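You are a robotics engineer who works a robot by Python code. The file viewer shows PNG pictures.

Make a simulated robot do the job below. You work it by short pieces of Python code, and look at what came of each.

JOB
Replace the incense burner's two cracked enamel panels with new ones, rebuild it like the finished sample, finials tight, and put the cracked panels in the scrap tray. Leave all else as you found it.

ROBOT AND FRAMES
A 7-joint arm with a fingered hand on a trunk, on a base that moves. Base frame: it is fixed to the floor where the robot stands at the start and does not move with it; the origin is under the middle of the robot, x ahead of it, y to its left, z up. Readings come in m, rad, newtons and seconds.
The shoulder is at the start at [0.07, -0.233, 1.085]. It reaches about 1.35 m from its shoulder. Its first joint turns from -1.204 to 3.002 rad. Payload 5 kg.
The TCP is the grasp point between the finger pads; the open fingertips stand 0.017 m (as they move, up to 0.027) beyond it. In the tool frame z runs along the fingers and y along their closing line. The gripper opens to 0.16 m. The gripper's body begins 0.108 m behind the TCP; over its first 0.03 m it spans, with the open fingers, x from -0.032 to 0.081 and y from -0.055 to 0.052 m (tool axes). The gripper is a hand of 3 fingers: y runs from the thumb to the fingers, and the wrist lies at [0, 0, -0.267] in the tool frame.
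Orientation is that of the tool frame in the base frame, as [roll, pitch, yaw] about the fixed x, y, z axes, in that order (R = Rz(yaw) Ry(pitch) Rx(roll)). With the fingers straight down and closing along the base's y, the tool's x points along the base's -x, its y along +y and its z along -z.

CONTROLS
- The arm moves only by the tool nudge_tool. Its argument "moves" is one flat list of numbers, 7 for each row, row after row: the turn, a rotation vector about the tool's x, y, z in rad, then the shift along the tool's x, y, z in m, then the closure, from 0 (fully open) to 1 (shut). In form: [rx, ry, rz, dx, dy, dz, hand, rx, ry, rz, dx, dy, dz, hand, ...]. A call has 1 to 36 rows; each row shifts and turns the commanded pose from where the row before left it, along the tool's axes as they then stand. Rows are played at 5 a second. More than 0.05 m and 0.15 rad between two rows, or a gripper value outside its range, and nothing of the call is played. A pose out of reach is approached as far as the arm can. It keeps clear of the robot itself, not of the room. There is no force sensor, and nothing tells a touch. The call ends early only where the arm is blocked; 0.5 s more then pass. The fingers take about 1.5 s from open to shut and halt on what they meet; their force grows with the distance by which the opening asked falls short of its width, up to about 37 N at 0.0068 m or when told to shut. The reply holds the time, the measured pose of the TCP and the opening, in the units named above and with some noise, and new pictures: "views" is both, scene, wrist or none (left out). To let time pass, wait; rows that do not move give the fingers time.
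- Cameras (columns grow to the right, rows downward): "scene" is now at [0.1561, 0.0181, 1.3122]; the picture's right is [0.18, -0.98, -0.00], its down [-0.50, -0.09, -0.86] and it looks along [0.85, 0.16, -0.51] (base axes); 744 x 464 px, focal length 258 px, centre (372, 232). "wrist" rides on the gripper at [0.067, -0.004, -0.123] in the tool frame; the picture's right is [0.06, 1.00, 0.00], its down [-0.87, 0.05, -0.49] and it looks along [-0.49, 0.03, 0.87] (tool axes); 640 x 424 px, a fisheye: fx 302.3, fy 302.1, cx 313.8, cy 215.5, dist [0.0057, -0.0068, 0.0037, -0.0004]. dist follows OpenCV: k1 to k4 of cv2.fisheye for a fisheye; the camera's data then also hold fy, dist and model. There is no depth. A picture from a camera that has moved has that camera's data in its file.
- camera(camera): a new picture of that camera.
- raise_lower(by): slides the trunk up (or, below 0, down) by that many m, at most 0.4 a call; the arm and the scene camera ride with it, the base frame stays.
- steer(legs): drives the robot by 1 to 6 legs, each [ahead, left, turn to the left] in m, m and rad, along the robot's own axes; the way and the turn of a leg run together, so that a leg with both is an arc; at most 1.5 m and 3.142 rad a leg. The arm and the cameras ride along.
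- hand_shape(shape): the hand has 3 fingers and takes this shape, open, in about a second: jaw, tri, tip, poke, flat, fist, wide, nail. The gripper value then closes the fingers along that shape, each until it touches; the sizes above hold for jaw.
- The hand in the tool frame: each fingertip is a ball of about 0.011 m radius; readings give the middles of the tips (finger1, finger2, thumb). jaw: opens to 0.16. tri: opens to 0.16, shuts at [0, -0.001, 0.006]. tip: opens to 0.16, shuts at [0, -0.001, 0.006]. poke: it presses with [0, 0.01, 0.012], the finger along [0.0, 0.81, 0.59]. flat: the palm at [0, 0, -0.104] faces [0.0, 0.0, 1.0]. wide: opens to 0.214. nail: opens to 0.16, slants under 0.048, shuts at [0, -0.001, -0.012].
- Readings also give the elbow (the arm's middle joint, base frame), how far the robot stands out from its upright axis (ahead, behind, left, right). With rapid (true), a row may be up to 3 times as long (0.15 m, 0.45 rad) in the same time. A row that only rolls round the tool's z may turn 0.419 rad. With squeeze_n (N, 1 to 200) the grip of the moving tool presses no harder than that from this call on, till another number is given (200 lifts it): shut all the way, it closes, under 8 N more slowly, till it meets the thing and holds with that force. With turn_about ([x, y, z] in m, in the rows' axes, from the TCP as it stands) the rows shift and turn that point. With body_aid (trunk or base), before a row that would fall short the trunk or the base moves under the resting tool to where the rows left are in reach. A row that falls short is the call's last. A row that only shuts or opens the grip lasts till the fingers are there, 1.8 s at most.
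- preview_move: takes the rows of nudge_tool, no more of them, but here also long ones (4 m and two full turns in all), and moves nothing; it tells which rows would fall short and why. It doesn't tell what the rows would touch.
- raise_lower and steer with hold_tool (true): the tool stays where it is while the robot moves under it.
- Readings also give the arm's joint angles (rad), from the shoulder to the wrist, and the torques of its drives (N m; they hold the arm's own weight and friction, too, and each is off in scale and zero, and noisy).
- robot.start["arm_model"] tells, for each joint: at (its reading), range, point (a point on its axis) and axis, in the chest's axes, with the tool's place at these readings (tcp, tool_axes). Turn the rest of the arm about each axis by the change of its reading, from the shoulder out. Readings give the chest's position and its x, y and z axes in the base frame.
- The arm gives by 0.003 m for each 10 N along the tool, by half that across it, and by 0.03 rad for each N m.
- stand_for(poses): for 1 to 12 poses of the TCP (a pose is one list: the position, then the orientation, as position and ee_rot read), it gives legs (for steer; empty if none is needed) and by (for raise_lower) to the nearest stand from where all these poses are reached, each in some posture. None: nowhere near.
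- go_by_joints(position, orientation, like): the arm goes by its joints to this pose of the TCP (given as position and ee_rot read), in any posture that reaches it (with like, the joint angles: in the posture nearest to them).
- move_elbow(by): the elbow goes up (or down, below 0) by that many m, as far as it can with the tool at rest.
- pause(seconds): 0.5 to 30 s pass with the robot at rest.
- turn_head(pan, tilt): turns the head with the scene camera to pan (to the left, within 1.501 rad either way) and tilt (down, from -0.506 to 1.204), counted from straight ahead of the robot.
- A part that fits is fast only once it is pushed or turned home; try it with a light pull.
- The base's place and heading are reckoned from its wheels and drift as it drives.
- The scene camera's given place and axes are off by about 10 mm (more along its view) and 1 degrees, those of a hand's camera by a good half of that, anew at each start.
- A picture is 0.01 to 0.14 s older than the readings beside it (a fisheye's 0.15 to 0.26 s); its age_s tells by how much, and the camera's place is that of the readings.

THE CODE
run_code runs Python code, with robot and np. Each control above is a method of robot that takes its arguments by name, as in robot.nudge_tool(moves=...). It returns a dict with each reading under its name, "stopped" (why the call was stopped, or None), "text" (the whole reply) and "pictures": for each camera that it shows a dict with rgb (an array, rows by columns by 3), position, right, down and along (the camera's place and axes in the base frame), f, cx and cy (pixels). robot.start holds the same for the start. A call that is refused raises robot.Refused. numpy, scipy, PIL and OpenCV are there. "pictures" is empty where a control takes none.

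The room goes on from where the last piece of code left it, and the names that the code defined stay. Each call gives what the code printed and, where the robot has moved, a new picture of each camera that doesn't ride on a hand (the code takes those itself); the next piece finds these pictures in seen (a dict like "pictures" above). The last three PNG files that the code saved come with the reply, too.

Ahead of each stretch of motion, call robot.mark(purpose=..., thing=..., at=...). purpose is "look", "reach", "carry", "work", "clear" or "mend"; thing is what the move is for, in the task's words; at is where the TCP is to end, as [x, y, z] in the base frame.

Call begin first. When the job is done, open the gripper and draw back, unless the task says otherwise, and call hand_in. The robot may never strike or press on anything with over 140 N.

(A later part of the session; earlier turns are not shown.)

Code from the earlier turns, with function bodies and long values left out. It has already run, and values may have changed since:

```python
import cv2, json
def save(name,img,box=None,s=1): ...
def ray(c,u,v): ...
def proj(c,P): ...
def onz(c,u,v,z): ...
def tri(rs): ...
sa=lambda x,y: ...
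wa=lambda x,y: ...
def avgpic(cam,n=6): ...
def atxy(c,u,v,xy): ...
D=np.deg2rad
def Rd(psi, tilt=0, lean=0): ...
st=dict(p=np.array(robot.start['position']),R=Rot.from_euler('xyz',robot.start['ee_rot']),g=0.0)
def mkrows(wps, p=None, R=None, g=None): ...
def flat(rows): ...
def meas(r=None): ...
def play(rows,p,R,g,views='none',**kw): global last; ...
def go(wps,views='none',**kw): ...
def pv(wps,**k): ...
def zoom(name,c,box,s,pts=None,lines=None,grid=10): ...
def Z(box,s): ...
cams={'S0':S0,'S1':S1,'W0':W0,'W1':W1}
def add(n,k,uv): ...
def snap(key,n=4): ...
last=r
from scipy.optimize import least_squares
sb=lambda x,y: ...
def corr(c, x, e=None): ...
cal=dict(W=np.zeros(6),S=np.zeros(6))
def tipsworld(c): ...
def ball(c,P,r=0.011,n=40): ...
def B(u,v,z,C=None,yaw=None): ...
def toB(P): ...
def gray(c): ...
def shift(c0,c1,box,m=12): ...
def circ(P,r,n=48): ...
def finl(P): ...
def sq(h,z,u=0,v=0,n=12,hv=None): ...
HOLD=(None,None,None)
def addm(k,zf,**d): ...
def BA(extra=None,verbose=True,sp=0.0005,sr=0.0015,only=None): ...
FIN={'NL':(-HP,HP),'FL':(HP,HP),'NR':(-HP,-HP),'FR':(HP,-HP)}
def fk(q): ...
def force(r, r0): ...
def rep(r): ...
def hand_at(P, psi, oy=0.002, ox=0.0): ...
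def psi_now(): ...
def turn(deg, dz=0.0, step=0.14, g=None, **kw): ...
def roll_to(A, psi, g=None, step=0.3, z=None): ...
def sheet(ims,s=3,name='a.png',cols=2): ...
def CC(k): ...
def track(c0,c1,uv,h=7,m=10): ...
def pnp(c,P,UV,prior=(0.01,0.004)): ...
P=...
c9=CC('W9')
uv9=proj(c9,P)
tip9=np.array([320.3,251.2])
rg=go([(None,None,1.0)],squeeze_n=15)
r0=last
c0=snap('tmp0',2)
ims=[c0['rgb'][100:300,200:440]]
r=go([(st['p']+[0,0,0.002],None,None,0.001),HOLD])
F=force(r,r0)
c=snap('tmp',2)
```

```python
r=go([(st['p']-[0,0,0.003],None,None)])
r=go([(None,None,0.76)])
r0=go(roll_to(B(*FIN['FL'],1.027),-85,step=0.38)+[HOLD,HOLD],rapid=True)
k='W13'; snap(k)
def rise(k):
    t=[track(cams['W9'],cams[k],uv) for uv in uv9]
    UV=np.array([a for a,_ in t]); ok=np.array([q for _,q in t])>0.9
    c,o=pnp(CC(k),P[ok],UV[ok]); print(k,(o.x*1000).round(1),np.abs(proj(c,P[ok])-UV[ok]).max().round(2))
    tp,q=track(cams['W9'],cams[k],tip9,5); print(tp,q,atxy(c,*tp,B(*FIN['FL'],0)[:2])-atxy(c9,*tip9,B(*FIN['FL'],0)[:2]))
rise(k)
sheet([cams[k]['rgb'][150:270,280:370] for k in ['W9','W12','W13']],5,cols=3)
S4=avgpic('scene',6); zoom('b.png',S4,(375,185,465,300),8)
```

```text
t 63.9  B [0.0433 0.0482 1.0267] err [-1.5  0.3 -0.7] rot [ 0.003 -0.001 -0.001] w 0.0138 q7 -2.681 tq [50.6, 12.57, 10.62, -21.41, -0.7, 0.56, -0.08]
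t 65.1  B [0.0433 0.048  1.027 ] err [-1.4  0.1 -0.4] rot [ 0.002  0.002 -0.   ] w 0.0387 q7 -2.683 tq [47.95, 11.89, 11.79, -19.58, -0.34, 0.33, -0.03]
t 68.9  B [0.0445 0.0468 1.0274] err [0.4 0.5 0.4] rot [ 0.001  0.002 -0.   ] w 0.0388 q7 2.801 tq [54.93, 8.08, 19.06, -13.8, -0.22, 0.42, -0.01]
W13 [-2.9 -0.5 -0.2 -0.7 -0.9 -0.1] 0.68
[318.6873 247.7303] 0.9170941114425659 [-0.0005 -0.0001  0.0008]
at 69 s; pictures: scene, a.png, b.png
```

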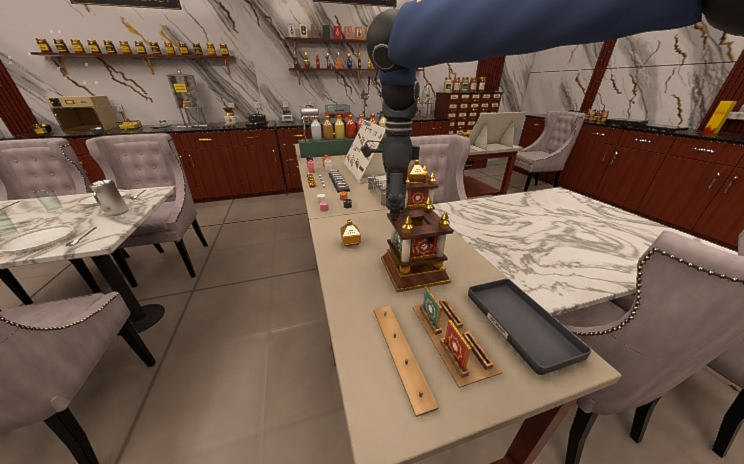

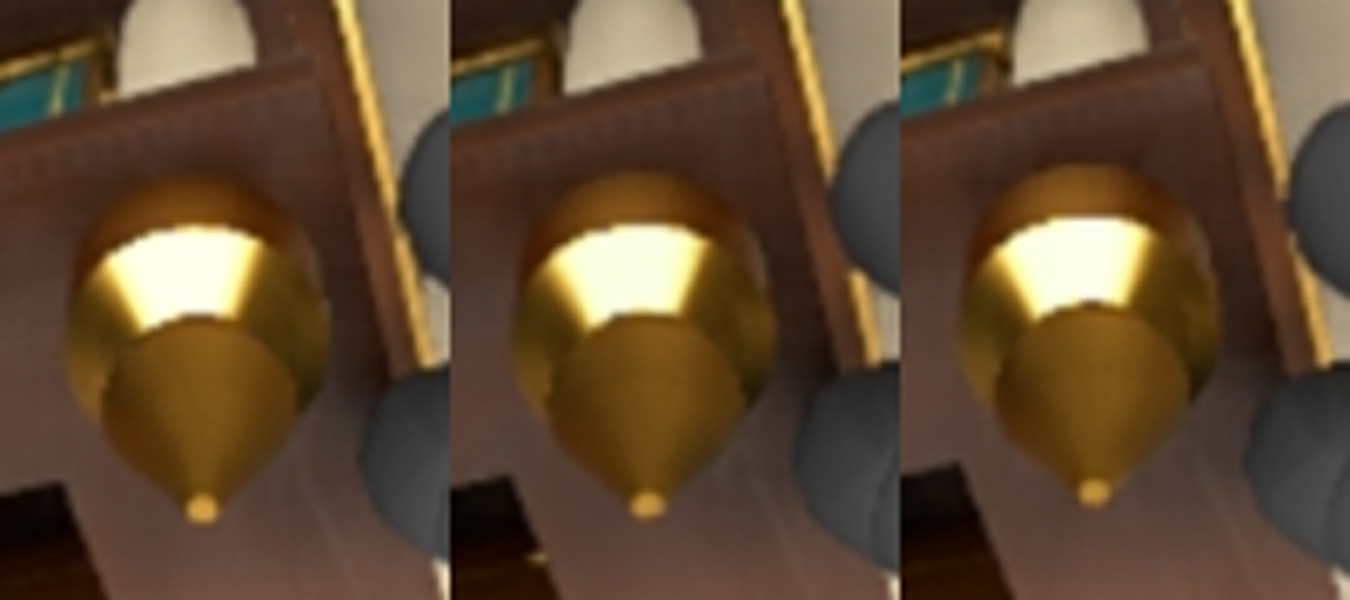

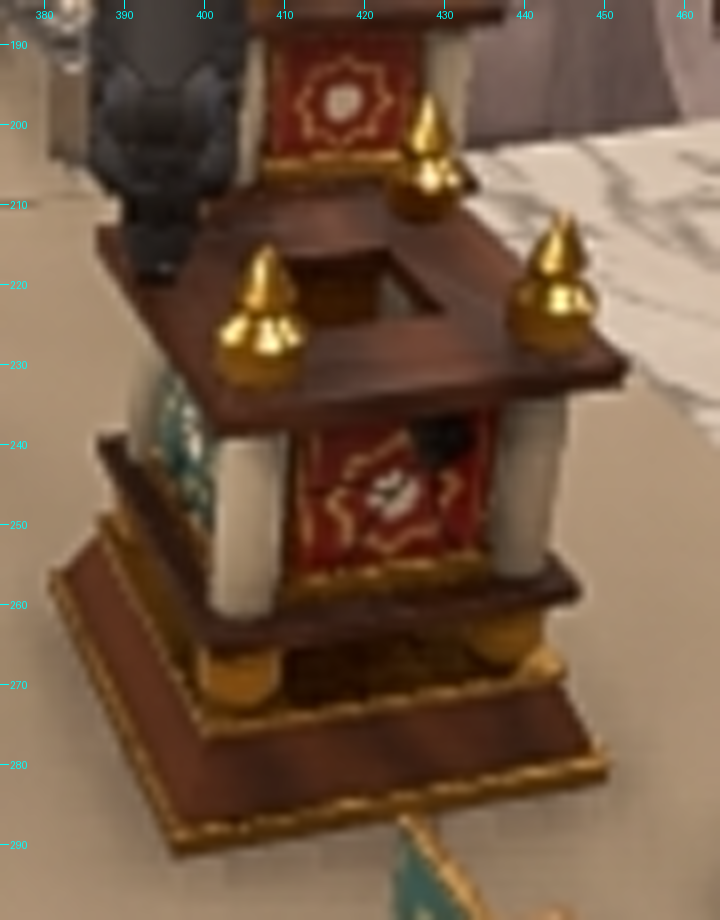

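```python
r0=go([(st['p']-[0,0,0.001],None,None)])
rg=go([(None,None,1.0)],squeeze_n=15); print(rg['fingertips'],force(rg,r0).round(1))
ims=[snap('tmp',2)['rgb'][130:300,220:420]]
for i in range(3):
    r=turn(50,dz=0.0025,step=0.145); st['psi']+=50; F=force(r,r0); print(F.round(1),r['fingertips'])
    ims.append(snap('U%d'%i,2)['rgb'][130:300,220:420])
    if r['position'][2]-st['p'][2]<-0.0035: break
sheet(ims)
```

```text
t 69.6  B [0.044  0.047  1.0277] err [-0.2  0.5  1.7] rot [ 0.002 -0.     0.004] w 0.0388 q7 2.81 tq [53.57, 8.95, 19.06, -13.96, -0.23, 0.24, -0.03]
t 71.1  B [0.0439 0.0467 1.0254] err [-0.1  0.2 -0.6] rot [ 0.002  0.001 -0.   ] w 0.0182 q7 2.81 tq [54.37, 7.96, 18.41, -14.63, -0.09, 0.4, -0.05]
[[0.0142, 0.0191, 0.0055], [-0.0147, 0.0185, 0.0058], [0.0001, -0.0211, 0.004]] [-0.1 -0.6  0.7]
t 72.9  B [0.0438 0.0441 1.0268] err [ 0.1 -0.7 -1.7] rot [ 0.003  0.004 -0.002] w 0.0158 q7 2.026 tq [57.76, 11.79, 18.56, -22.15, 0.39, -0.12, 0.01]
[-5.  -0.3 -9. ] [[0.0145, 0.0163, 0.0048], [-0.0143, 0.0172, 0.0059], [-0.0006, -0.0199, 0.0048]]
t 74.6  B [0.0447 0.0422 1.0277] err [-0.  -1.8 -3.3] rot [0.003 0.007 0.001] w 0.0153 q7 1.236 tq [57.98, 12.86, 18.3, -23.83, 0.07, 0.87, 0.03]
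[ -2.3   1.1 -13.8] [[0.0145, 0.0163, 0.0048], [-0.0143, 0.0172, 0.0059], [-0.0006, -0.0199, 0.0048]]
t 76.4  B [0.0466 0.0448 1.0352] err [-0.7  0.2  1.7] rot [ 0.008  0.001 -0.003] w 0.0116 q7 0.37 tq [47.01, 9.13, 14.03, -17.57, 0.12, 0.95, -0.03]
[-2.2  1.2  2.3] [[0.0156, 0.013, 0.0051], [-0.0155, 0.0136, 0.0044], [0.0001, -0.0152, 0.0044]]
at 76 s; pictures: scene, a.png
```

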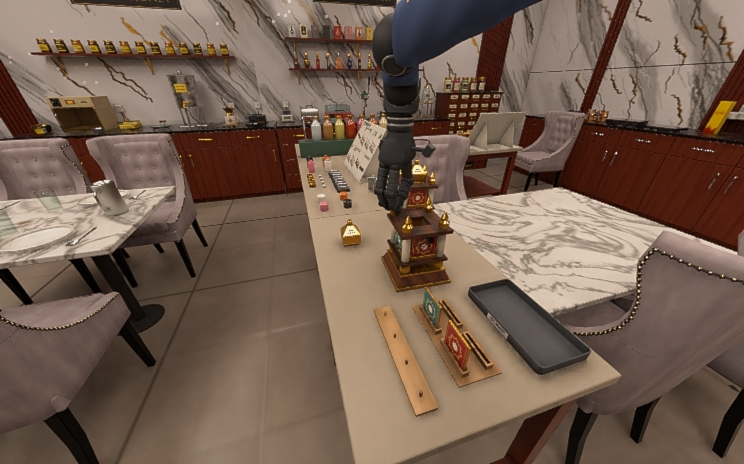

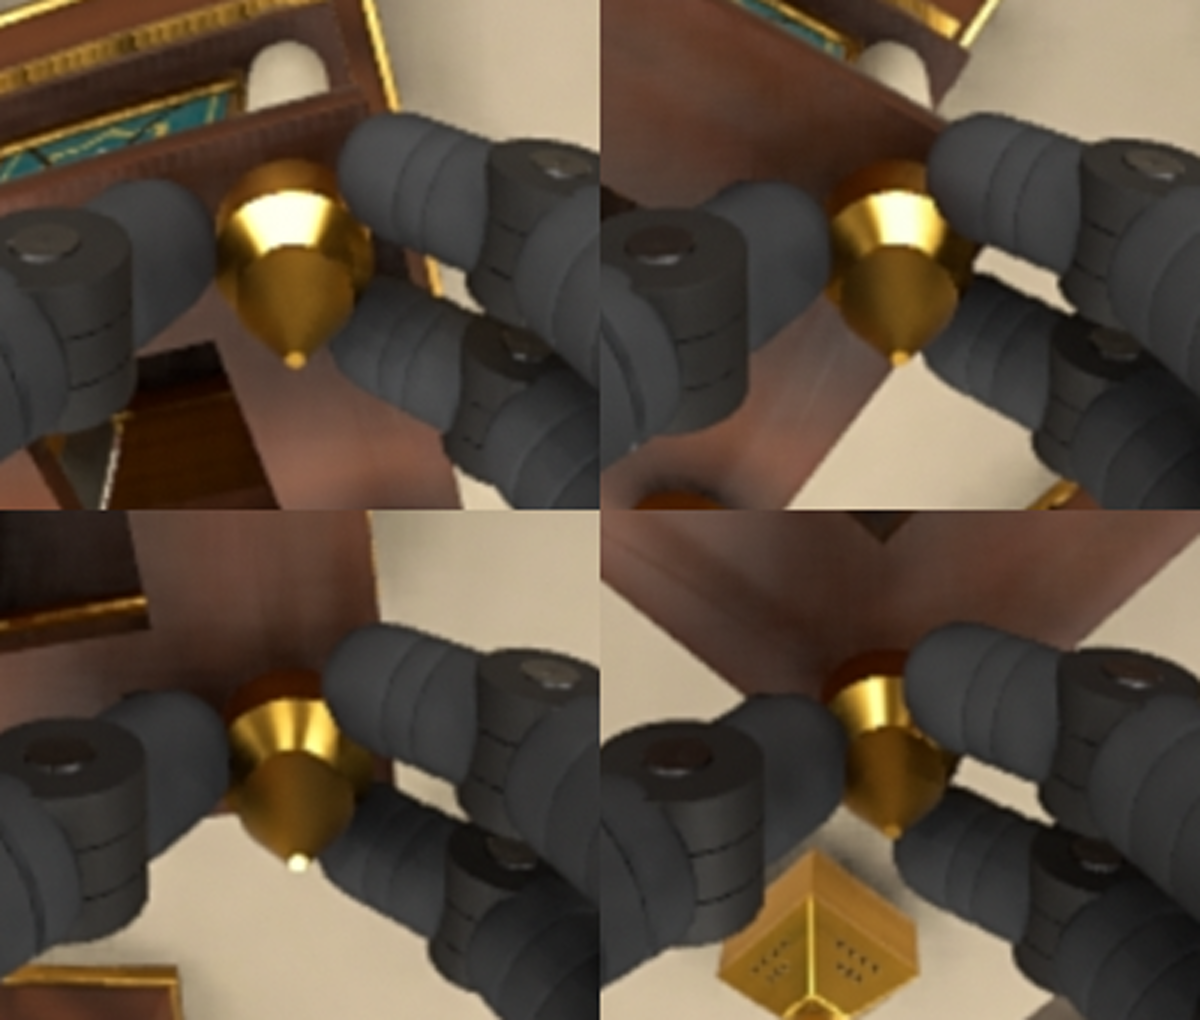

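```python
r=go([(None,None,0.76)])
r0=go(roll_to(B(*FIN['FL'],1.0255),-85,step=0.38)+[HOLD,HOLD],rapid=True)
k='W14'; snap(k,8); rise(k)
sheet([cams[k]['rgb'][150:270,280:370] for k in ['W9','W13','W14']],5,cols=3)
zoom('b.png',cams[k],(170,90,420,390),4)
```

```text
t 77.8  B [0.0461 0.0437 1.0344] err [-0.7 -1.   0.9] rot [ 0.006  0.001 -0.005] w 0.0396 q7 0.374 tq [49.12, 11.37, 13.27, -19.82, -0.35, 0.5, 0.09]
t 79.7  B [0.0431 0.0471 1.0267] err [-1.   0.2  1.2] rot [ 0.007  0.    -0.004] w 0.0395 q7 2.81 tq [54.75, 8.72, 18.23, -14.02, -0.39, 0.38, 0.01]
W14 [-1.9  3.1 11.7  1.2 -2.  -0.4] 1.0
[321.7702 247.8381] 0.9372074604034424 [0.0003 0.0001 0.0018]
at 80 s; pictures: scene, a.png, b.png
```

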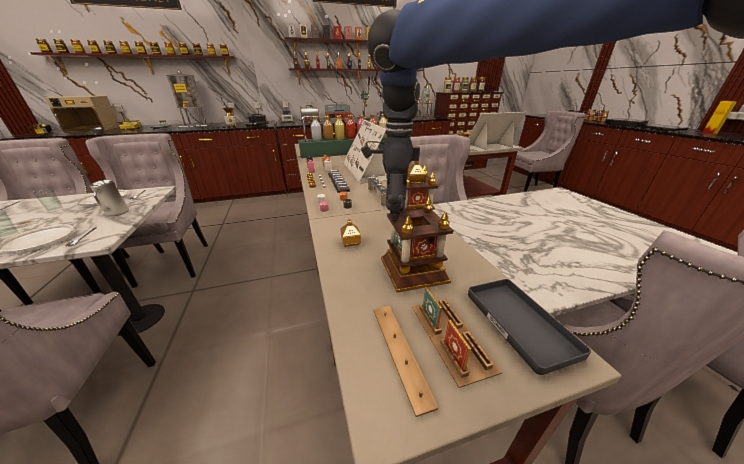

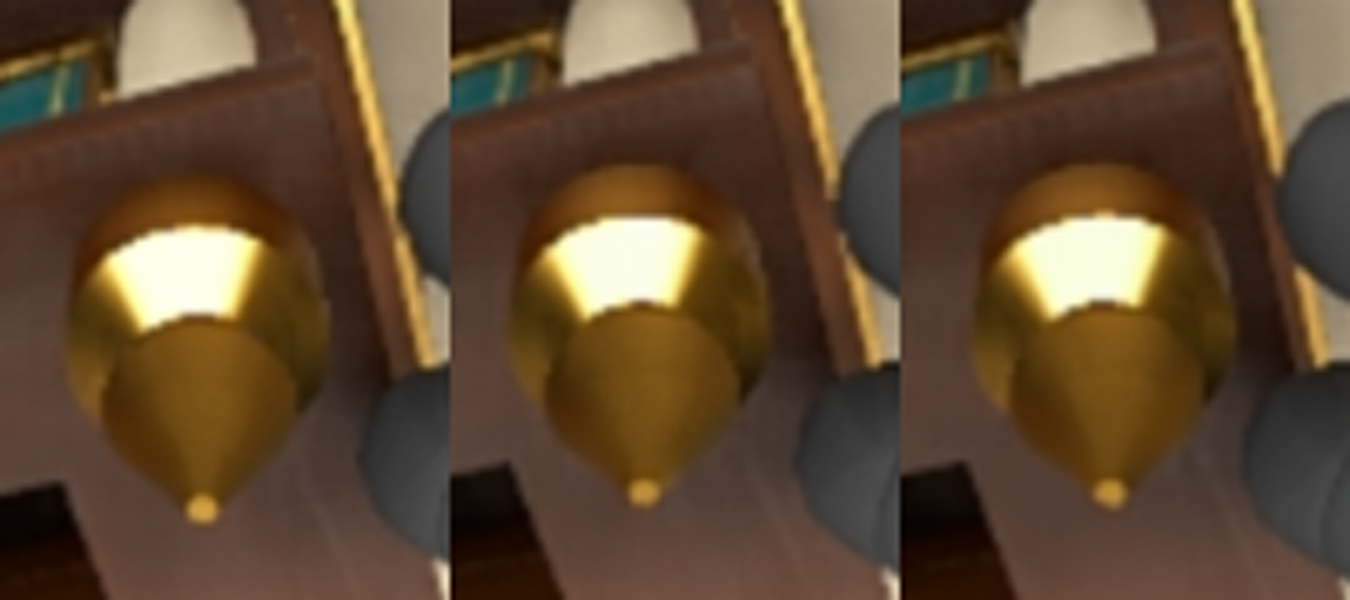

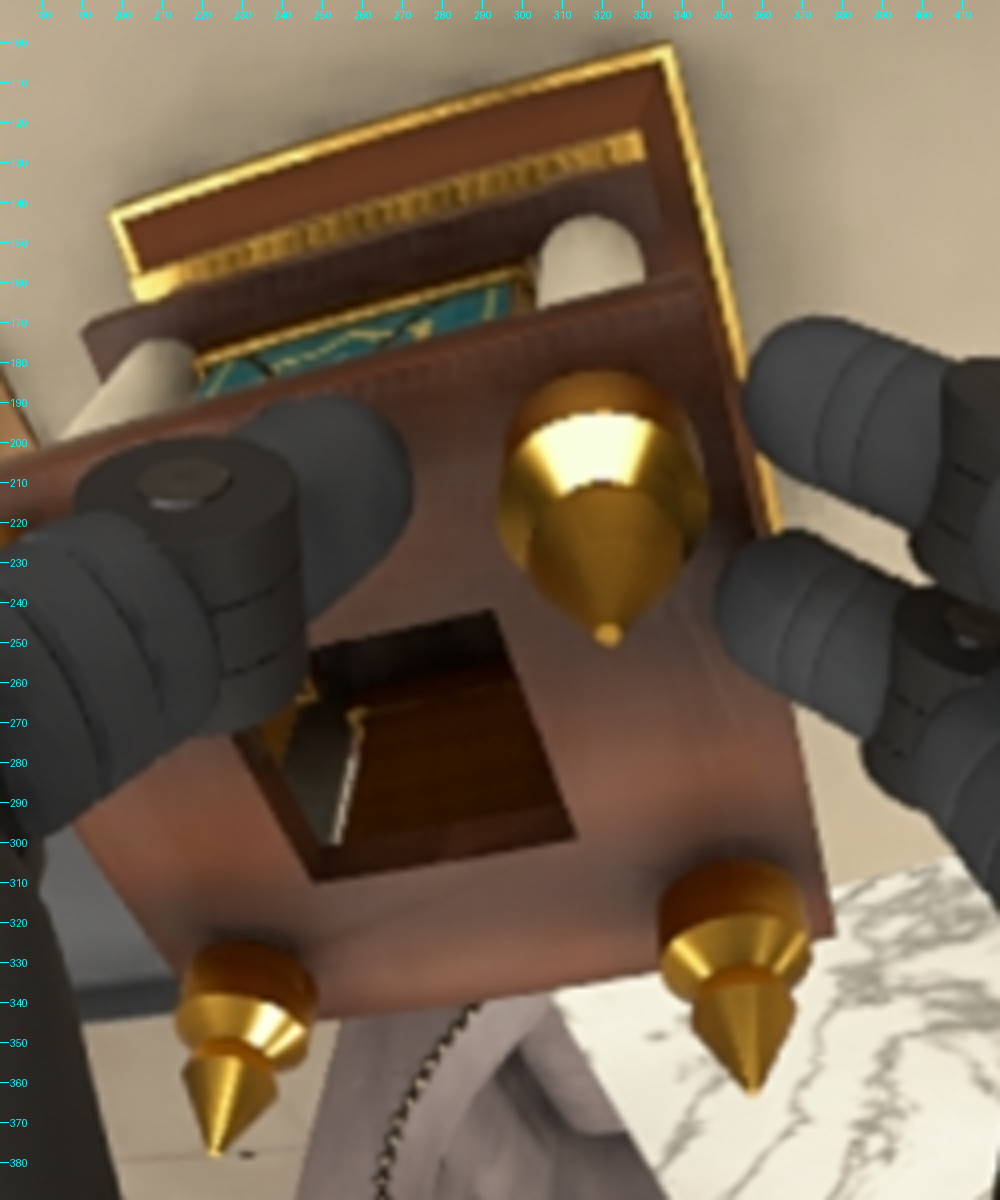

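```python
rg=go([(None,None,1.0)],squeeze_n=15); print(rg['fingertips'],force(rg,r0).round(1))
ims=[snap('tmp',2)['rgb'][130:300,220:420]]
for i,dz in enumerate([0.002,0.001,0.001]):
    r=turn(110,dz=dz,step=0.22); st['psi']+=110; F=force(r,r0); print(F.round(1),r['fingertips'])
    ims.append(snap('U%d'%i,2)['rgb'][130:300,220:420])
sheet(ims)
```

```text
t 81.5  B [0.0429 0.0468 1.0264] err [-1.1 -0.2  0.9] rot [ 0.003  0.002 -0.   ] w 0.0168 q7 2.806 tq [54.68, 7.83, 19.28, -14.58, -0.29, 0.15, 0.0]
[[0.0146, 0.018, 0.0061], [-0.0145, 0.0181, 0.0062], [-0.0005, -0.0186, 0.003]] [-0.5 -0.9 -0.8]
t 83.7  B [0.0451 0.0433 1.0287] err [-0.4 -0.7  1.2] rot [-0.002  0.002  0.   ] w 0.0159 q7 1.014 tq [53.51, 10.31, 19.48, -16.19, -0.11, 1.96, -0.17]
[ 3.4 -0.1 -5.6] [[0.015, 0.0164, 0.0061], [-0.015, 0.0171, 0.0055], [-0.0005, -0.0186, 0.003]]
t 85.9  B [0.0479 0.0456 1.0286] err [ 0.6 -0.7  0.1] rot [ 0.003  0.    -0.001] w 0.0158 q7 -0.827 tq [53.83, 12.56, 12.36, -21.24, -1.31, 0.58, -0.05]
[-3.8  5.6 -5.9] [[0.015, 0.0164, 0.0061], [-0.015, 0.0171, 0.0055], [-0.0005, -0.0186, 0.003]]
t 88.3  B [0.0437 0.0484 1.0285] err [-1.2  0.6 -1. ] rot [0.004 0.002 0.004] w 0.0157 q7 -2.674 tq [51.18, 17.01, 6.94, -23.41, -2.32, -0.45, -0.1]
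[-8.9 11.4 -7. ] [[0.015, 0.0164, 0.0061], [-0.015, 0.0171, 0.0055], [-0.0002, -0.0194, 0.0041]]
at 88 s; pictures: scene, a.png
```

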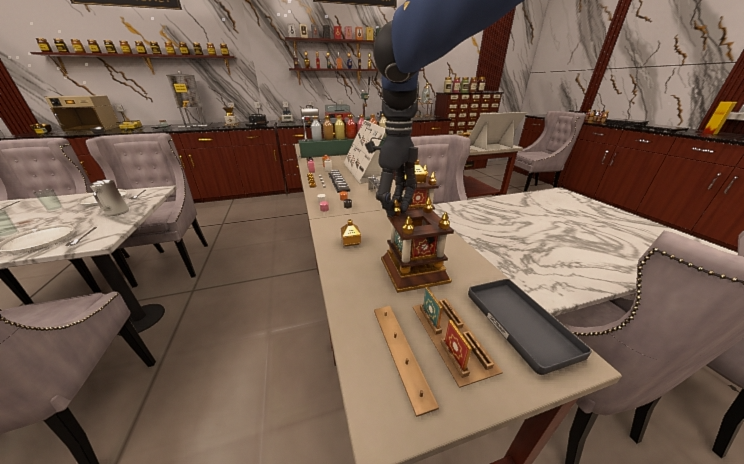

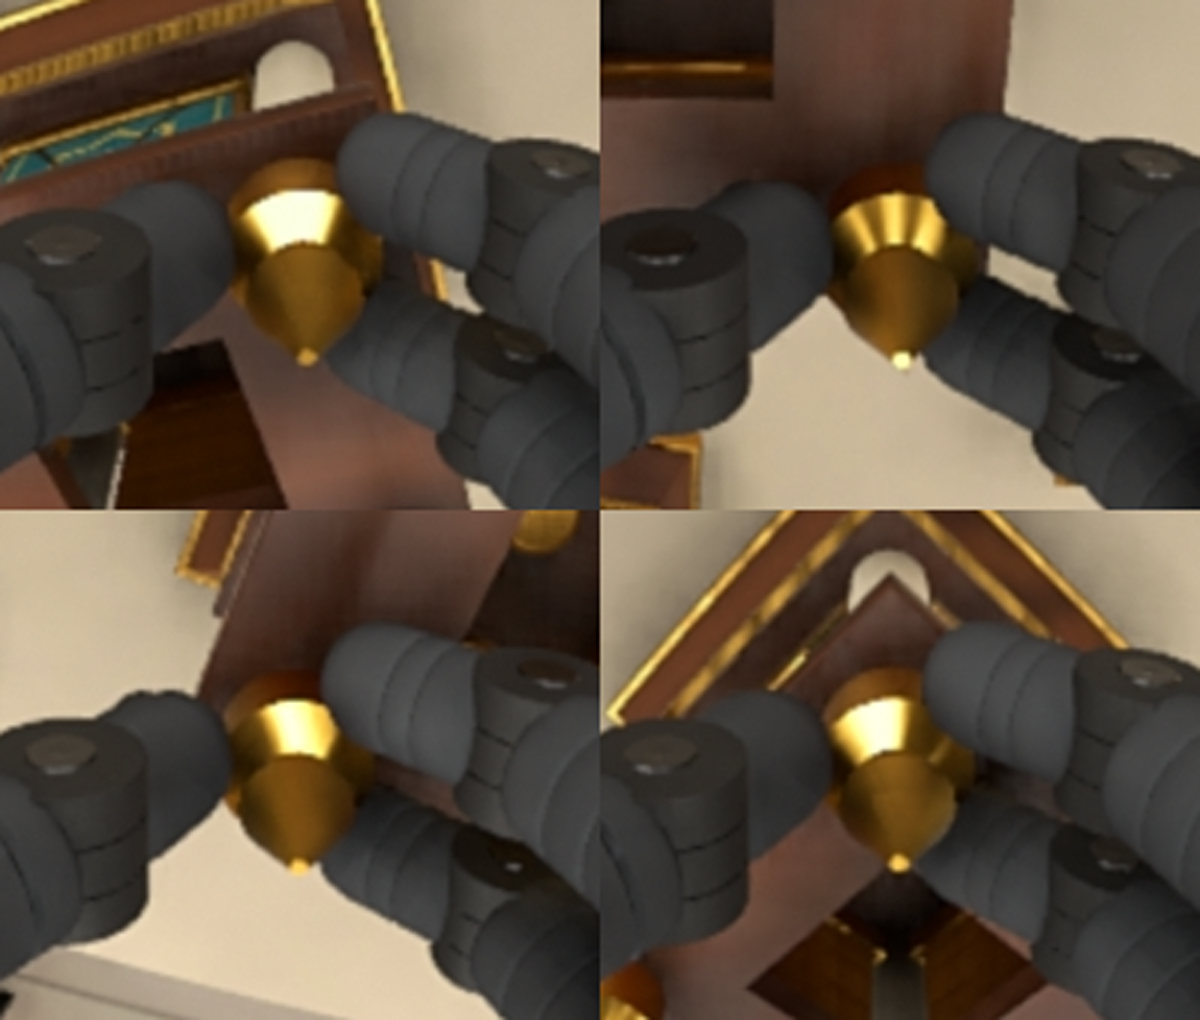

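```python
from scipy.ndimage import map_coordinates, gaussian_filter
def edgepts(c,curves,rng=3.0,minmag=4):
    # curves: list of (N,3) polylines; gives for each sample the found edge pixel, normal and strength
    img=gaussian_filter(np.sqrt(c['rgb'].astype(float))*16,(0.6,0.6,0)); out=[]
    ts=np.arange(-rng,rng+.01,0.25)
    for L in curves:
        uv=proj(c,L); t=np.gradient(uv,axis=0); t/=np.linalg.norm(t,axis=1)[:,None]+1e-9; n=np.stack([-t[:,1],t[:,0]],1)
        S=uv[:,None,:]+ts[None,:,None]*n[:,None,:]
        V=np.stack([np.mean([map_coordinates(img[...,ch],[S[...,1]+d*t[:,None,1],S[...,0]+d*t[:,None,0]],order=1,mode='nearest') for d in (-1,0,1)],0) for ch in range(3)],-1)
        G=np.linalg.norm(V[:,4:]-V[:,:-4],axis=-1); tt=ts[2:-2]; j=G.argmax(1); m=G.max(1)
        ok=(j>0)&(j<G.shape[1]-1)&(m>minmag); jj=np.clip(j,1,G.shape[1]-2); i=np.arange(len(j))
        den=G[i,jj-1]-2*G[i,jj]+G[i,jj+1]; off=tt[jj]+0.25*0.5*(G[i,jj-1]-G[i,jj+1])/np.where(np.abs(den)<1e-9,1,den)
        out.append((uv+off[:,None]*n,n,ok))
    return out
def efit(c,model,x0,prior,rngs=(4,2.5,2),mask=None,camfun=None):
    x=np.array(x0,float); x0=x.copy(); prior=np.array(prior,float)
    for rng in rngs:
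        cc=camfun(x) if camfun else c
        E=edgepts(cc,model(x),rng)
        if mask is not None: E=[(u,n,ok&mask(u)) for u,n,ok in E]
        def f(x):
            cc=camfun(x) if camfun else c
            return np.concatenate([(((proj(cc,L)-u)*n).sum(1))[ok]/0.3 for L,(u,n,ok) in zip(model(x),E)]+[(x-x0)/prior])
        o=least_squares(f,x,loss='cauchy',x_scale=0.001); x=o.x
    sd=np.sqrt(np.diag(np.linalg.inv(o.jac.T@o.jac)))
    return x,sd,np.median(np.abs(o.fun))*0.3
def seg(a,b,n=25,t0=0.05,t1=0.95): return np.array(a)+np.linspace(t0,t1,n)[:,None]*(np.array(b)-np.array(a))
def fingermask(c):
    # true where a pixel is not on the dark grey fingers
    im=c['rgb'].astype(int); g=((im[...,2]-im[...,0])>-7)&(im.max(-1)<120)&(im.max(-1)>18)
    g=cv2.morphologyEx(g.astype(np.uint8),cv2.MORPH_OPEN,np.ones((5,5),np.uint8)); g=cv2.dilate(g,np.ones((7,7),np.uint8))>0
    return lambda u: ~g[np.clip(u[:,1].round().astype(int),0,g.shape[0]-1),np.clip(u[:,0].round().astype(int),0,g.shape[1]-1)]
def arc(P,r,a0,a1,n=20):
    t=D(np.linspace(a0,a1,n)); return np.array(P)+np.stack([r*np.cos(t),r*np.sin(t),0*t],1)
h=0.063; zr=1.005; hh=0.0235
roofcur=[seg(B(-0.02,h,zr-0.0085),B(h,h,zr-0.0085)),seg(B(h,h,zr),B(h,-h,zr)),seg(B(-0.03,-h,zr),B(0.03,-h,zr)),seg(B(hh,hh,zr),B(hh,-hh,zr)),seg(B(-hh,-hh,zr),B(hh,-hh,zr)),seg(B(-0.0,hh,zr),B(hh,hh,zr))]
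for k in ['W9','W11','W12','W13','W14']:
    c=CC(k); m=fingermask(c)
    e,sd,res=efit(c,lambda x:roofcur,np.zeros(6),[0.004,0.004,0.02,0.002,0.002,0.002],mask=m,camfun=lambda x:corr(c,np.zeros(6),x))
    c2=corr(c,np.zeros(6),e)
    out=[]
    for nm in ['FL','FR']:
        x,sd2,res2=efit(c2,lambda x:[arc(B(*FIN[nm],zr+0.0165+x[0])+[x[1],0,0],0.013,55,135)],[0,0],[0.003,0.001],rngs=(3,2))
        out.append((x*1000).round(2))
    print(k,(e*1000).round(1),round(res,2),out)
zoom('a.png',c2,(170,90,420,390),4,lines=roofcur+[arc(B(*FIN[n],zr+0.0165),0.013,55,135) for n in ['FL','FR']])
```

```text
W9 [  1.6 -12.5   4.3  -1.5   2.1  -0.7] 0.15 [array([ 1.08, -0.72]), array([-0.05, -1.21])]
W11 [  1.7 -16.3  29.4  -0.9   0.6   0.9] 0.17 [array([ 1.61, -0.85]), array([ 0.08, -1.23])]
W12 [  1.3 -10.6   4.2   0.3   0.1  -0.6] 0.17 [array([ 2.44, -1.09]), array([-0.  , -1.34])]
W13 [  6.  -11.7  -0.2  -1.7   0.3  -0.7] 0.15 [array([ 3.79, -1.19]), array([-0.05, -1.16])]
W14 [  7.1 -14.9  20.8  -0.9  -0.3  -0.7] 0.15 [array([0.59, 1.75]), array([ 0.13, -1.29])]
at 88 s; pictures: a.png
```

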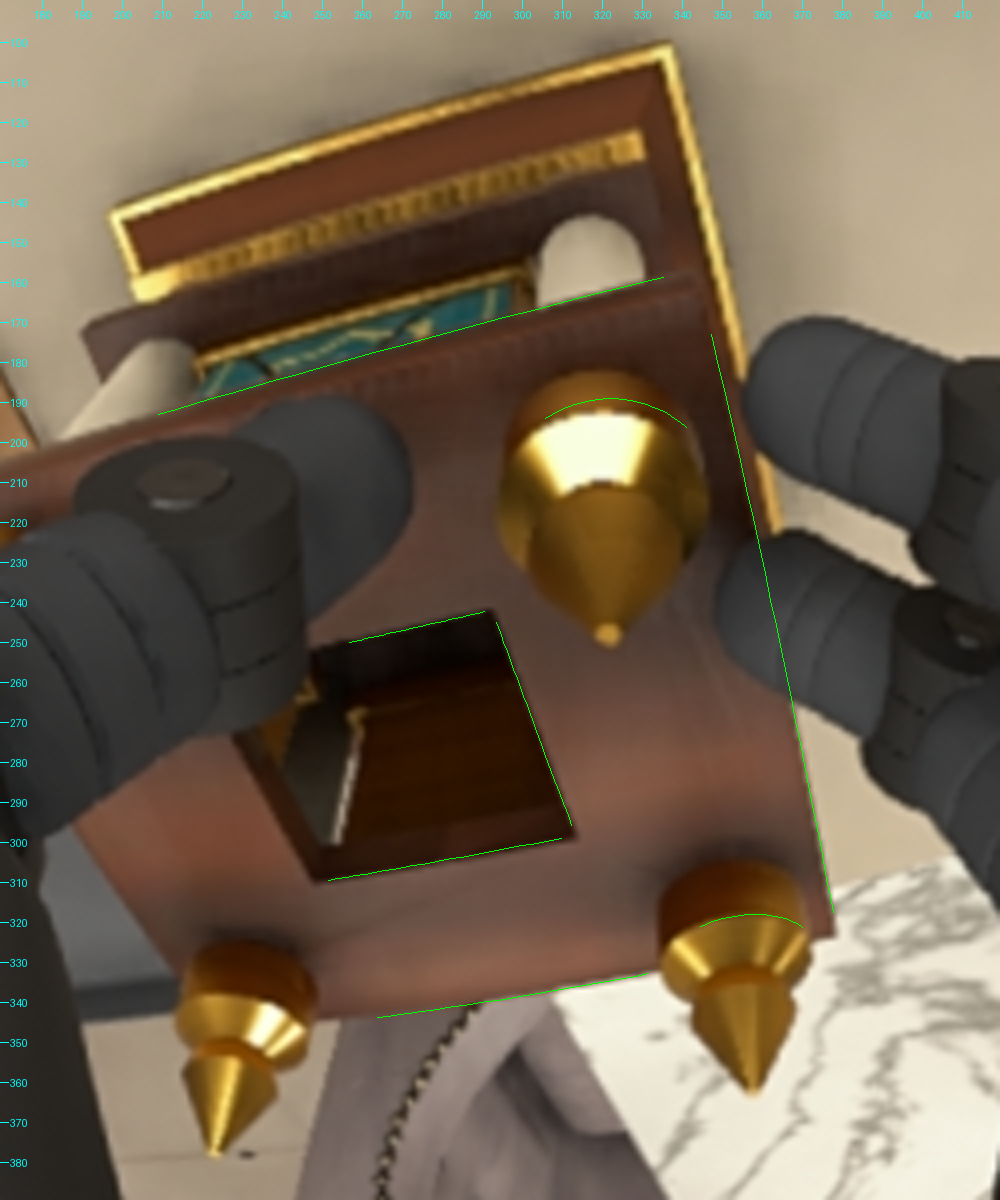

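```python
def flat_force(r,t0=(-0.33,0.35)):
    # side force on the hand from the two wrist drives
    J=fk(r['joint angles'])[2]; dt=np.array(r['joint torques'][4:6])-t0
    return -np.linalg.solve(J[:2,4:6].T,dt)
LOG=[]
def rep(r):
    pm,Rm=meas(r); LOG.append((st['p'].copy(),st['R'],st['g'],{k:v for k,v in r.items() if k!='pictures'}))
    print('t',r['t'],r['stopped'] or '','B',toB(pm),'err',((pm-st['p'])*1000).round(1),'rot',((Rm*st['R'].inv()).as_rotvec()*1000).round(0),'w',r['gripper_width'],'q7',r['joint angles'][6],'Fxy',flat_force(r).round(1),'tq',[r['joint torques'][i] for i in (0,3,6)])
print(flat_force(last))
def rim_rise(k,nm,z0):
    c=CC(k); m=fingermask(c)
    e,sd,res=efit(c,lambda x:roofcur,np.zeros(6),[0.004,0.004,0.02,0.002,0.002,0.002],mask=m,camfun=lambda x:corr(c,np.zeros(6),x))
    c2=corr(c,np.zeros(6),e)
    x,sd2,res2=efit(c2,lambda x:[arc(B(*FIN[nm],zr+0.0176+x[0])+[x[1],0,0],0.013,55,135)],[z0,-0.001],[0.003,0.001],rngs=(3,2))
    return (x*1000).round(2),round(res2,2)
print(rim_rise('W14','FL',0.0035))
r=go([(None,None,0.76)])
AX=B(*FIN['FL'],0)+[-0.0006,0.0006,0]
r0=go(roll_to(AX+[0,0,1.0285],-90,step=0.40)+[HOLD],rapid=True)
snap('W15'); print(rim_rise('W15','FL',0.0045))
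rg=go([(None,None,1.0)],squeeze_n=15)
for i,dz in enumerate([0.002,0.001,0.001]):
    r=turn(118,dz=dz,step=0.26); st['psi']+=118; print(force(r,r0).round(1))
c=snap('tmp',2); zoom('a.png',c,(220,130,420,300),4)
```

```text
[-3.2604  7.5262]
(array([ 3.07, -1.13]), np.float64(0.07))
t 89.4  B [0.0442 0.0474 1.031 ] err [-0.3 -0.1  1.5] rot [ 2.  1. -2.] w 0.0399 q7 -2.674 Fxy [-0.2  0.5] tq [47.22, -19.8, -0.05]
t 93.3  B [0.0423 0.0489 1.0295] err [-1.9  0.8  1. ] rot [ 1.  4. -5.] w 0.0398 q7 2.878 Fxy [0.1 0.3] tq [54.46, -13.84, -0.15]
(array([ 3.82, -1.  ]), np.float64(0.14))
t 94.8  B [0.0439 0.0471 1.0305] err [ 0.3 -0.2  2. ] rot [ 1.  4. -2.] w 0.0178 q7 2.876 Fxy [-0. -0.] tq [54.64, -13.19, -0.07]
t 96.9  B [0.0438 0.044  1.0305] err [-1.4 -1.3  0. ] rot [-2. -1.  5.] w 0.0165 q7 0.976 Fxy [ 2.3 -3.7] tq [53.46, -19.68, -0.04]
[-2.  -0.7 -5.8]
t 99.0  B [0.046  0.0476 1.0312] err [-1.1 -0.6 -0.3] rot [ 3. -3.  5.] w 0.0164 q7 -1.028 Fxy [3.5 1.1] tq [49.92, -16.97, 0.03]
[-1.   4.7 -1.2]
t 101.1  B [0.0433 0.0477 1.033 ] err [-0.5 -0.1  0.5] rot [ 6.  1. -2.] w 0.0164 q7 -2.958 Fxy [-0.8  1.1] tq [46.47, -21.17, 0.02]
[-7.2  6.7 -2.5]
at 101 s; pictures: scene, a.png
```

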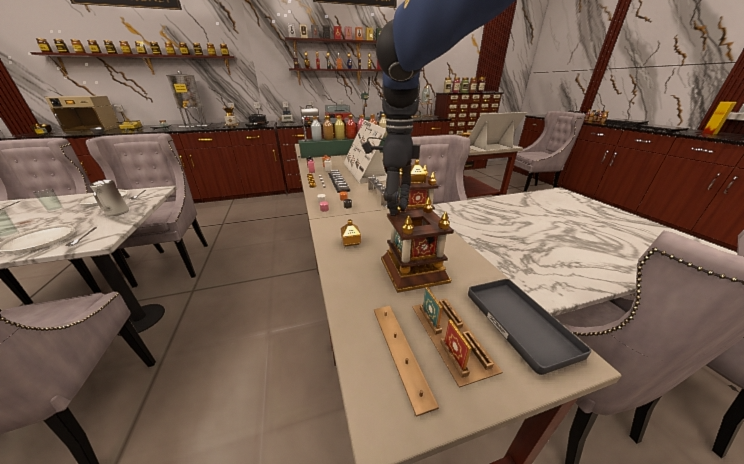

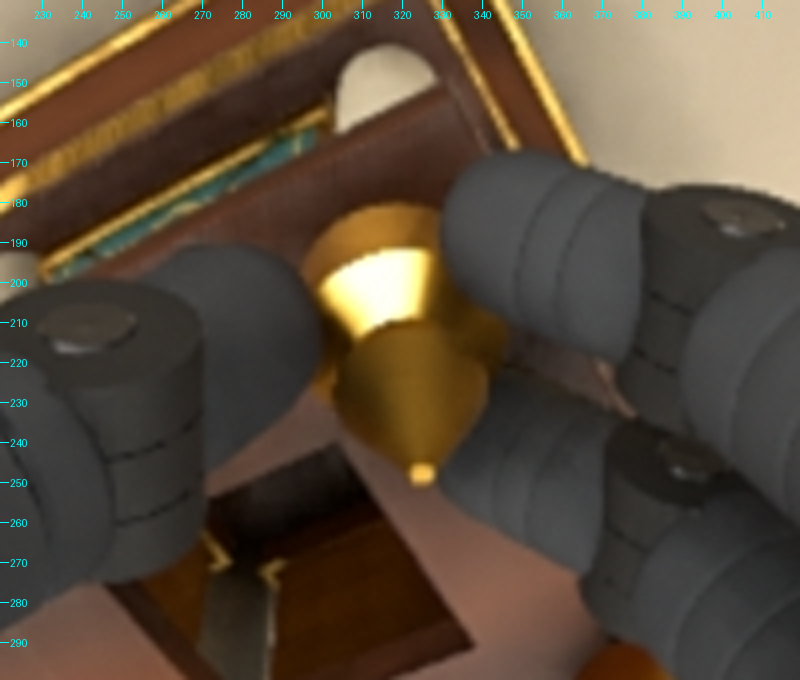

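```python
r0=last
robot.mark(purpose='carry',thing="far-left finial",at=list(B(*FIN['FL'],1.075)))
r=go([(st['p']+[0,0,0.004],None,None,0.002)]); F=force(r,r0); print(F.round(1))
if F[2]>-4.5:
    r=go([(st['p']+[0,0,0.012],None,None,0.004),(st['p']+[0,0,0.035],None,None,0.012),HOLD,HOLD]); print(force(r,r0).round(1),r['fingertips'])
c=snap('W16'); zoom('a.png',c,(200,90,440,330),4)
S4=avgpic('scene',6); zoom('b.png',S4,(370,165,460,260),9)
```

```text
t 101.9  B [0.043  0.0487 1.0378] err [-1.1  0.7  1.3] rot [ 5.  0. -3.] w 0.0171 q7 -2.958 Fxy [-0.3  0.2] tq [46.72, -21.66, 0.04]
[ 0.3 -0.4 -1.4]
t 103.3  B [0.0441 0.0485 1.0721] err [-0.1  1.   0.6] rot [ 5.  0. -3.] w 0.0168 q7 -2.978 Fxy [0.3 0.3] tq [47.27, -21.26, 0.01]
[ 0.8 -0.2 -1. ] [[0.015, 0.0165, 0.0058], [-0.0149, 0.0181, 0.0064], [-0.0005, -0.018, 0.0044]]
at 103 s; pictures: scene, a.png, b.png
```

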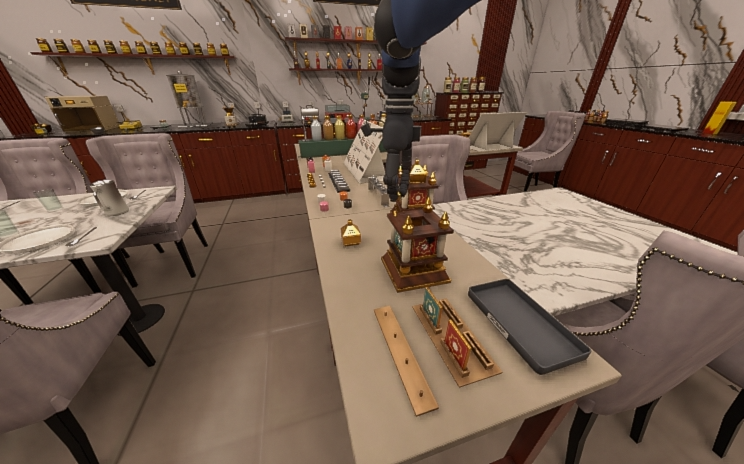

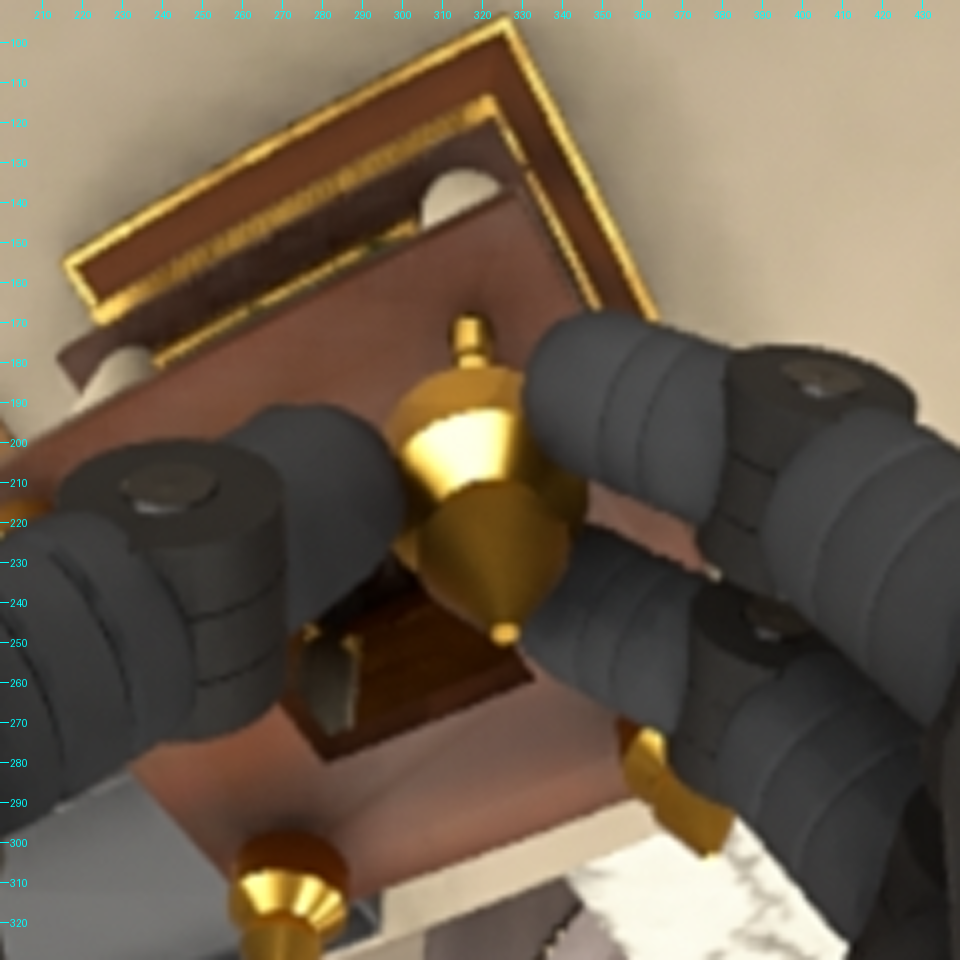

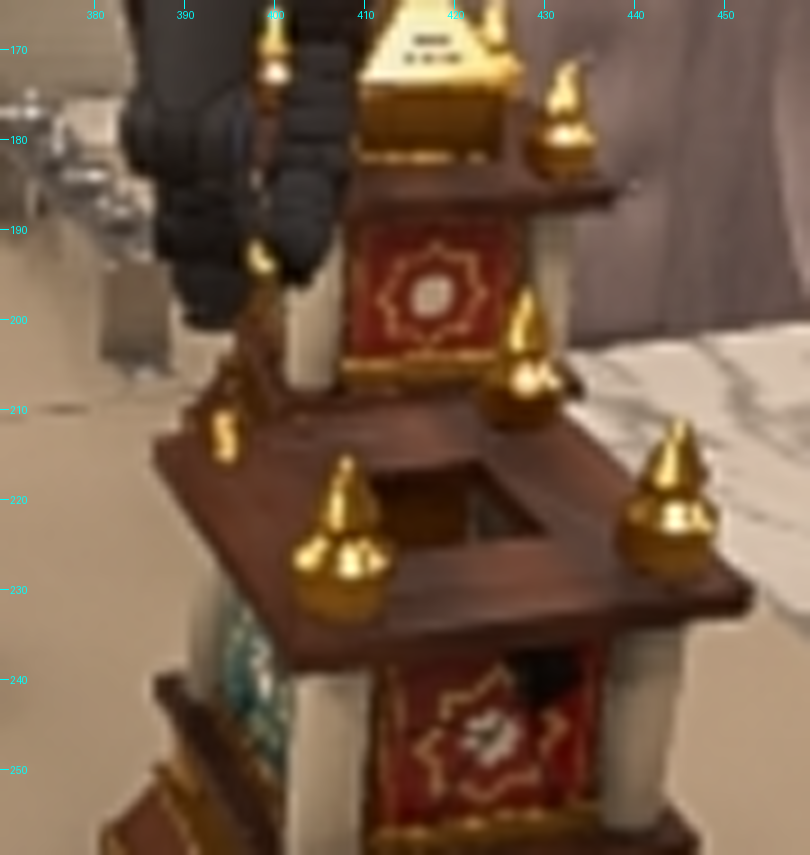

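```python
def fincurves(Pb,axis,c,pf,wide=50):
    # near arcs of the foot, rim and bulb circles, and the spire's outlines, as seen from camera c
    axis=axis/np.linalg.norm(axis); v=c['position']-Pb; e1=v-axis*(v@axis); e1/=np.linalg.norm(e1); e2=np.cross(axis,e1)
    def ring(h,r,a0,a1,n=18):
        t=D(np.linspace(a0,a1,n))[:,None]; return Pb+axis*h+r*(np.cos(t)*e1+np.sin(t)*e2)
    rb,hr,rr,hu,ru,ht=pf
    cs=[ring(0,rb,-wide,wide),ring(hr,rr,-wide,wide),ring(hu,ru,-wide,wide),ring(ht,0.0012,0,345,16)]
    return cs
pf0=np.array([0.011,0.0168,0.0127,0.026,0.009,0.0422])
for k,nms in [('W1',['FL','NL']),('W8',['FL','FR']),('W3',['FR','FL'])]:
    c=CC(k)
    for nm in nms:
        x,sd,res=efit(c,lambda x:fincurves(B(*FIN[nm],1.005),np.array([0,0,1.]),c,x)[:3],pf0,[0.002,0.002,0.0003,0.002,0.0003,0.001],rngs=(2.5,2))
        print(k,nm,(x*1000).round(1),round(res,2))
c=CC('W1'); zoom('a.png',c,(305,285,360,355),14,lines=fincurves(B(*FIN['FL'],1.005),np.array([0,0,1.]),c,pf0,170))
c=CC('W8'); zoom('b.png',c,(285,135,345,195),14,lines=fincurves(B(*FIN['FL'],1.005),np.array([0,0,1.]),c,pf0,170))
```

```text
W1 FL [ 9.9 15.4 12.7 26.5  9.  42.2] 0.21
W1 NL [ 9.8 15.8 12.8 26.5  9.  42.2] 0.11
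W8 FL [11.4 14.2 12.6 28.1  8.9 42.2] 0.1
W8 FR [10.  15.6 12.7 24.7  9.  42.2] 0.09
W3 FR [10.6 16.1 13.1 20.3  5.6 42.2] 0.16
W3 FL [10.3 15.5 12.6 21.   6.2 42.2] 0.16
at 103 s; pictures: a.png, b.png
```

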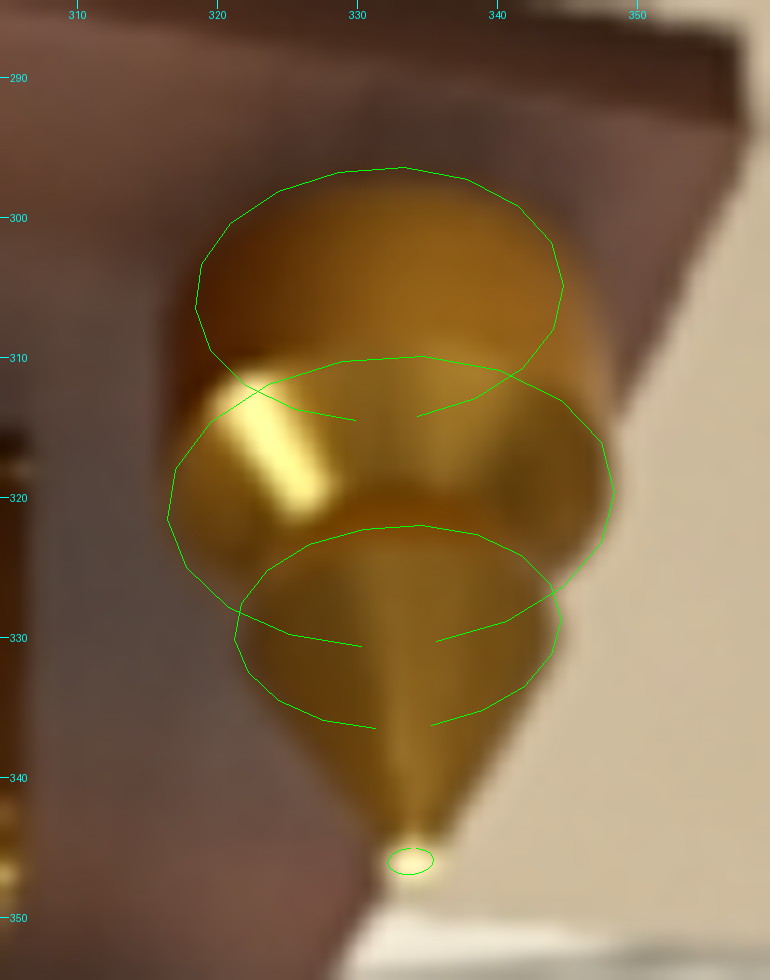

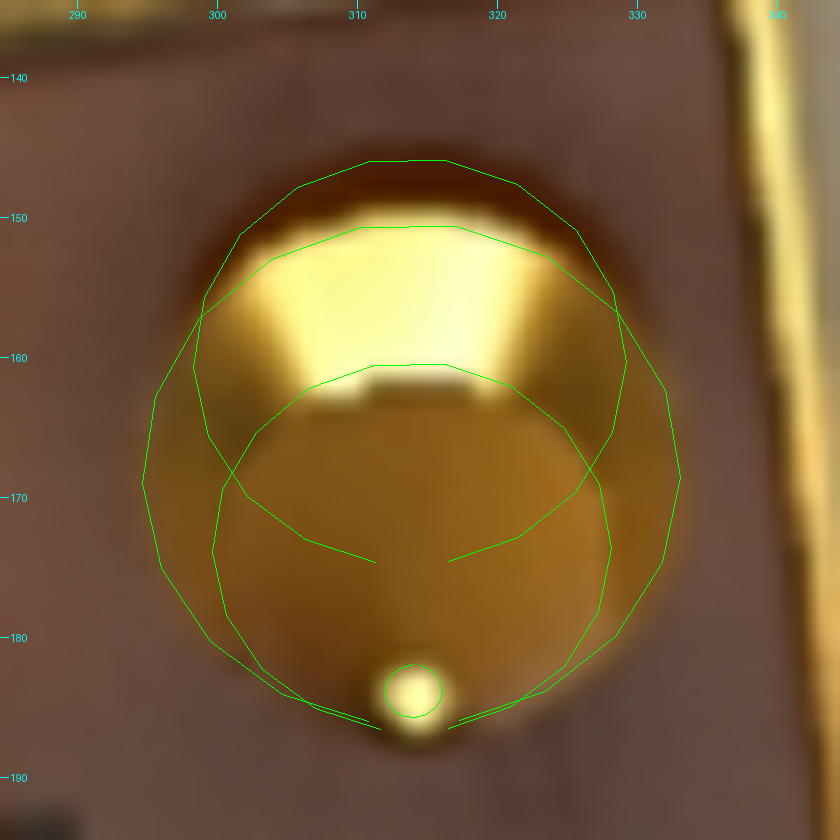

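```python
def toolcam(c):
    # the same picture with the camera placed in the tool frame (fixed mount)
    d=dict(c); d.update(TC); return d
ks=[k for k in cams if k[0] in 'WU' and 'tcp' in cams[k]]
def mount(c):
    p_,R_=c['tcp']; return R_.inv().apply(c['position']-p_),R_.inv().apply(np.stack([c['right'],c['down'],c['along']]))
ms=[mount(cams[k]) for k in ks]; print(np.mean([m[0] for m in ms],0),np.std([m[0] for m in ms],0),np.std([m[1] for m in ms],0).max())
Mp=np.mean([m[0] for m in ms],0); Ma=np.mean([m[1] for m in ms],0)
def setTC():
    global TC
    t=corr(dict(position=Mp,right=Ma[0],down=Ma[1],along=Ma[2]),cal['W']); TC={k:t[k] for k in ['position','right','down','along']}
setTC(); print(TC)
def fincurves(Pb,axis,c,a0=-50,a1=50):
    axis=axis/np.linalg.norm(axis); v=c['position']-Pb; e1=v-axis*(v@axis); e1/=np.linalg.norm(e1); e2=np.cross(axis,e1)
    def ring(h,r,a0,a1,n=18):
        t=D(np.linspace(a0,a1,n))[:,None]; return Pb+axis*h+r*(np.cos(t)*e1+np.sin(t)*e2)
    cs=[ring(0.0042,0.0129,-50,20),ring(0.016,0.013,-50,20),ring(0.026,0.0087,-100,100,30),ring(0.0422,0.0013,0,345,24)]
    for s in (-1,1):
        a=D(s*118); u=np.cos(a)*e1+np.sin(a)*e2
        cs.append(seg(Pb+axis*0.026+0.0087*u,Pb+axis*0.0422+0.0013*u,12,0.15,0.9))
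    return cs
def findtip(c,box=(305,228,338,262)):
    x0,y0,x1,y1=box; im=c['rgb'].astype(float); g=im[...,0]+im[...,1]*0.7-im[...,2]*0.5
    d=(gaussian_filter(g,1.3)-gaussian_filter(g,3.2))[y0:y1,x0:x1]; j,i=np.unravel_index(d.argmax(),d.shape); return np.array([i+x0,j+y0],float)
def finpose(x):
    ax=np.array([x[3],x[4],-1.]); ax/=np.linalg.norm(ax); G=np.array([x[0],x[1],0.0055]); return G-ax*x[2],ax   # foot centre, up axis (tool frame); x[2]=grip height on the finial
def inhand(c,name=None,x0g=0.0,sx=0.0005,st_=0.1,tip=None):
    c=toolcam(c); tip=findtip(c) if tip is None else np.array(tip,float)
    x0=np.array([x0g,0.002,0.014,0,0])
    pr=np.array([sx,0.001,0.003,st_,st_])
    def f(x):
        Pb,ax=finpose(x); return np.concatenate([(proj(c,Pb+ax*0.0422)[0]-tip)/0.5,(x-x0)/(pr*[1,1,1,0.3,1])])
    x1=least_squares(f,x0,x_scale=pr).x
    x=x1
    for rng in (3.5,2.5,1.5):
        E=edgepts(c,fincurves(*finpose(x),c),rng)
        E[3]=edgepts(c,[fincurves(*finpose(x),c)[3]],1.75)[0]
        def g(x):
            Pb,ax=finpose(x)
            return np.concatenate([(((proj(c,L)-u)*n).sum(1))[ok]/0.5 for L,(u,n,ok) in zip(fincurves(Pb,ax,c),E)]+[(x-x0)/pr*2,(proj(c,Pb+ax*0.0422)[0]-tip)/0.4])
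        x=least_squares(g,x,loss='soft_l1',x_scale=pr).x
    if name: zoom(name,c,(280,165,360,265),8,lines=fincurves(*finpose(x),c))
    return x
for k in ['U0','U1','U2']:
    print(k,(inhand(cams[k],'a.png' if k=='U2' else None,sx=0.003,st_=0.006)*1000).round(1),(inhand(cams[k])*1000).round(1))
xh=inhand(cams['W16'],'b.png'); print((xh*1000).round(1))
```

```text
[ 0.0666 -0.0045 -0.1231] [0.0009 0.001  0.0008] 0.0020005544693079825
{'position': array([ 0.0702, -0.0047, -0.1237]), 'right': array([ 0.0633,  0.998 , -0.0036]), 'down': array([-0.8724,  0.0535, -0.4859]), 'along': array([-0.4847,  0.0339,  0.874 ])}
U0 [-1.2  2.7 12.9 13.3  0.3] [-0.6  2.3 11.1 36.6  7.8]
U1 [-0.8  2.2 13.2  3.9  1.2] [-0.3  2.  11.7 22.   5.8]
U2 [-0.8  2.4 14.2  1.   0.3] [-0.1  2.3 12.3 22.  -1.1]
[ -0.1   3.5  13.9 -19.4  52.1]
at 103 s; pictures: a.png, b.png
```

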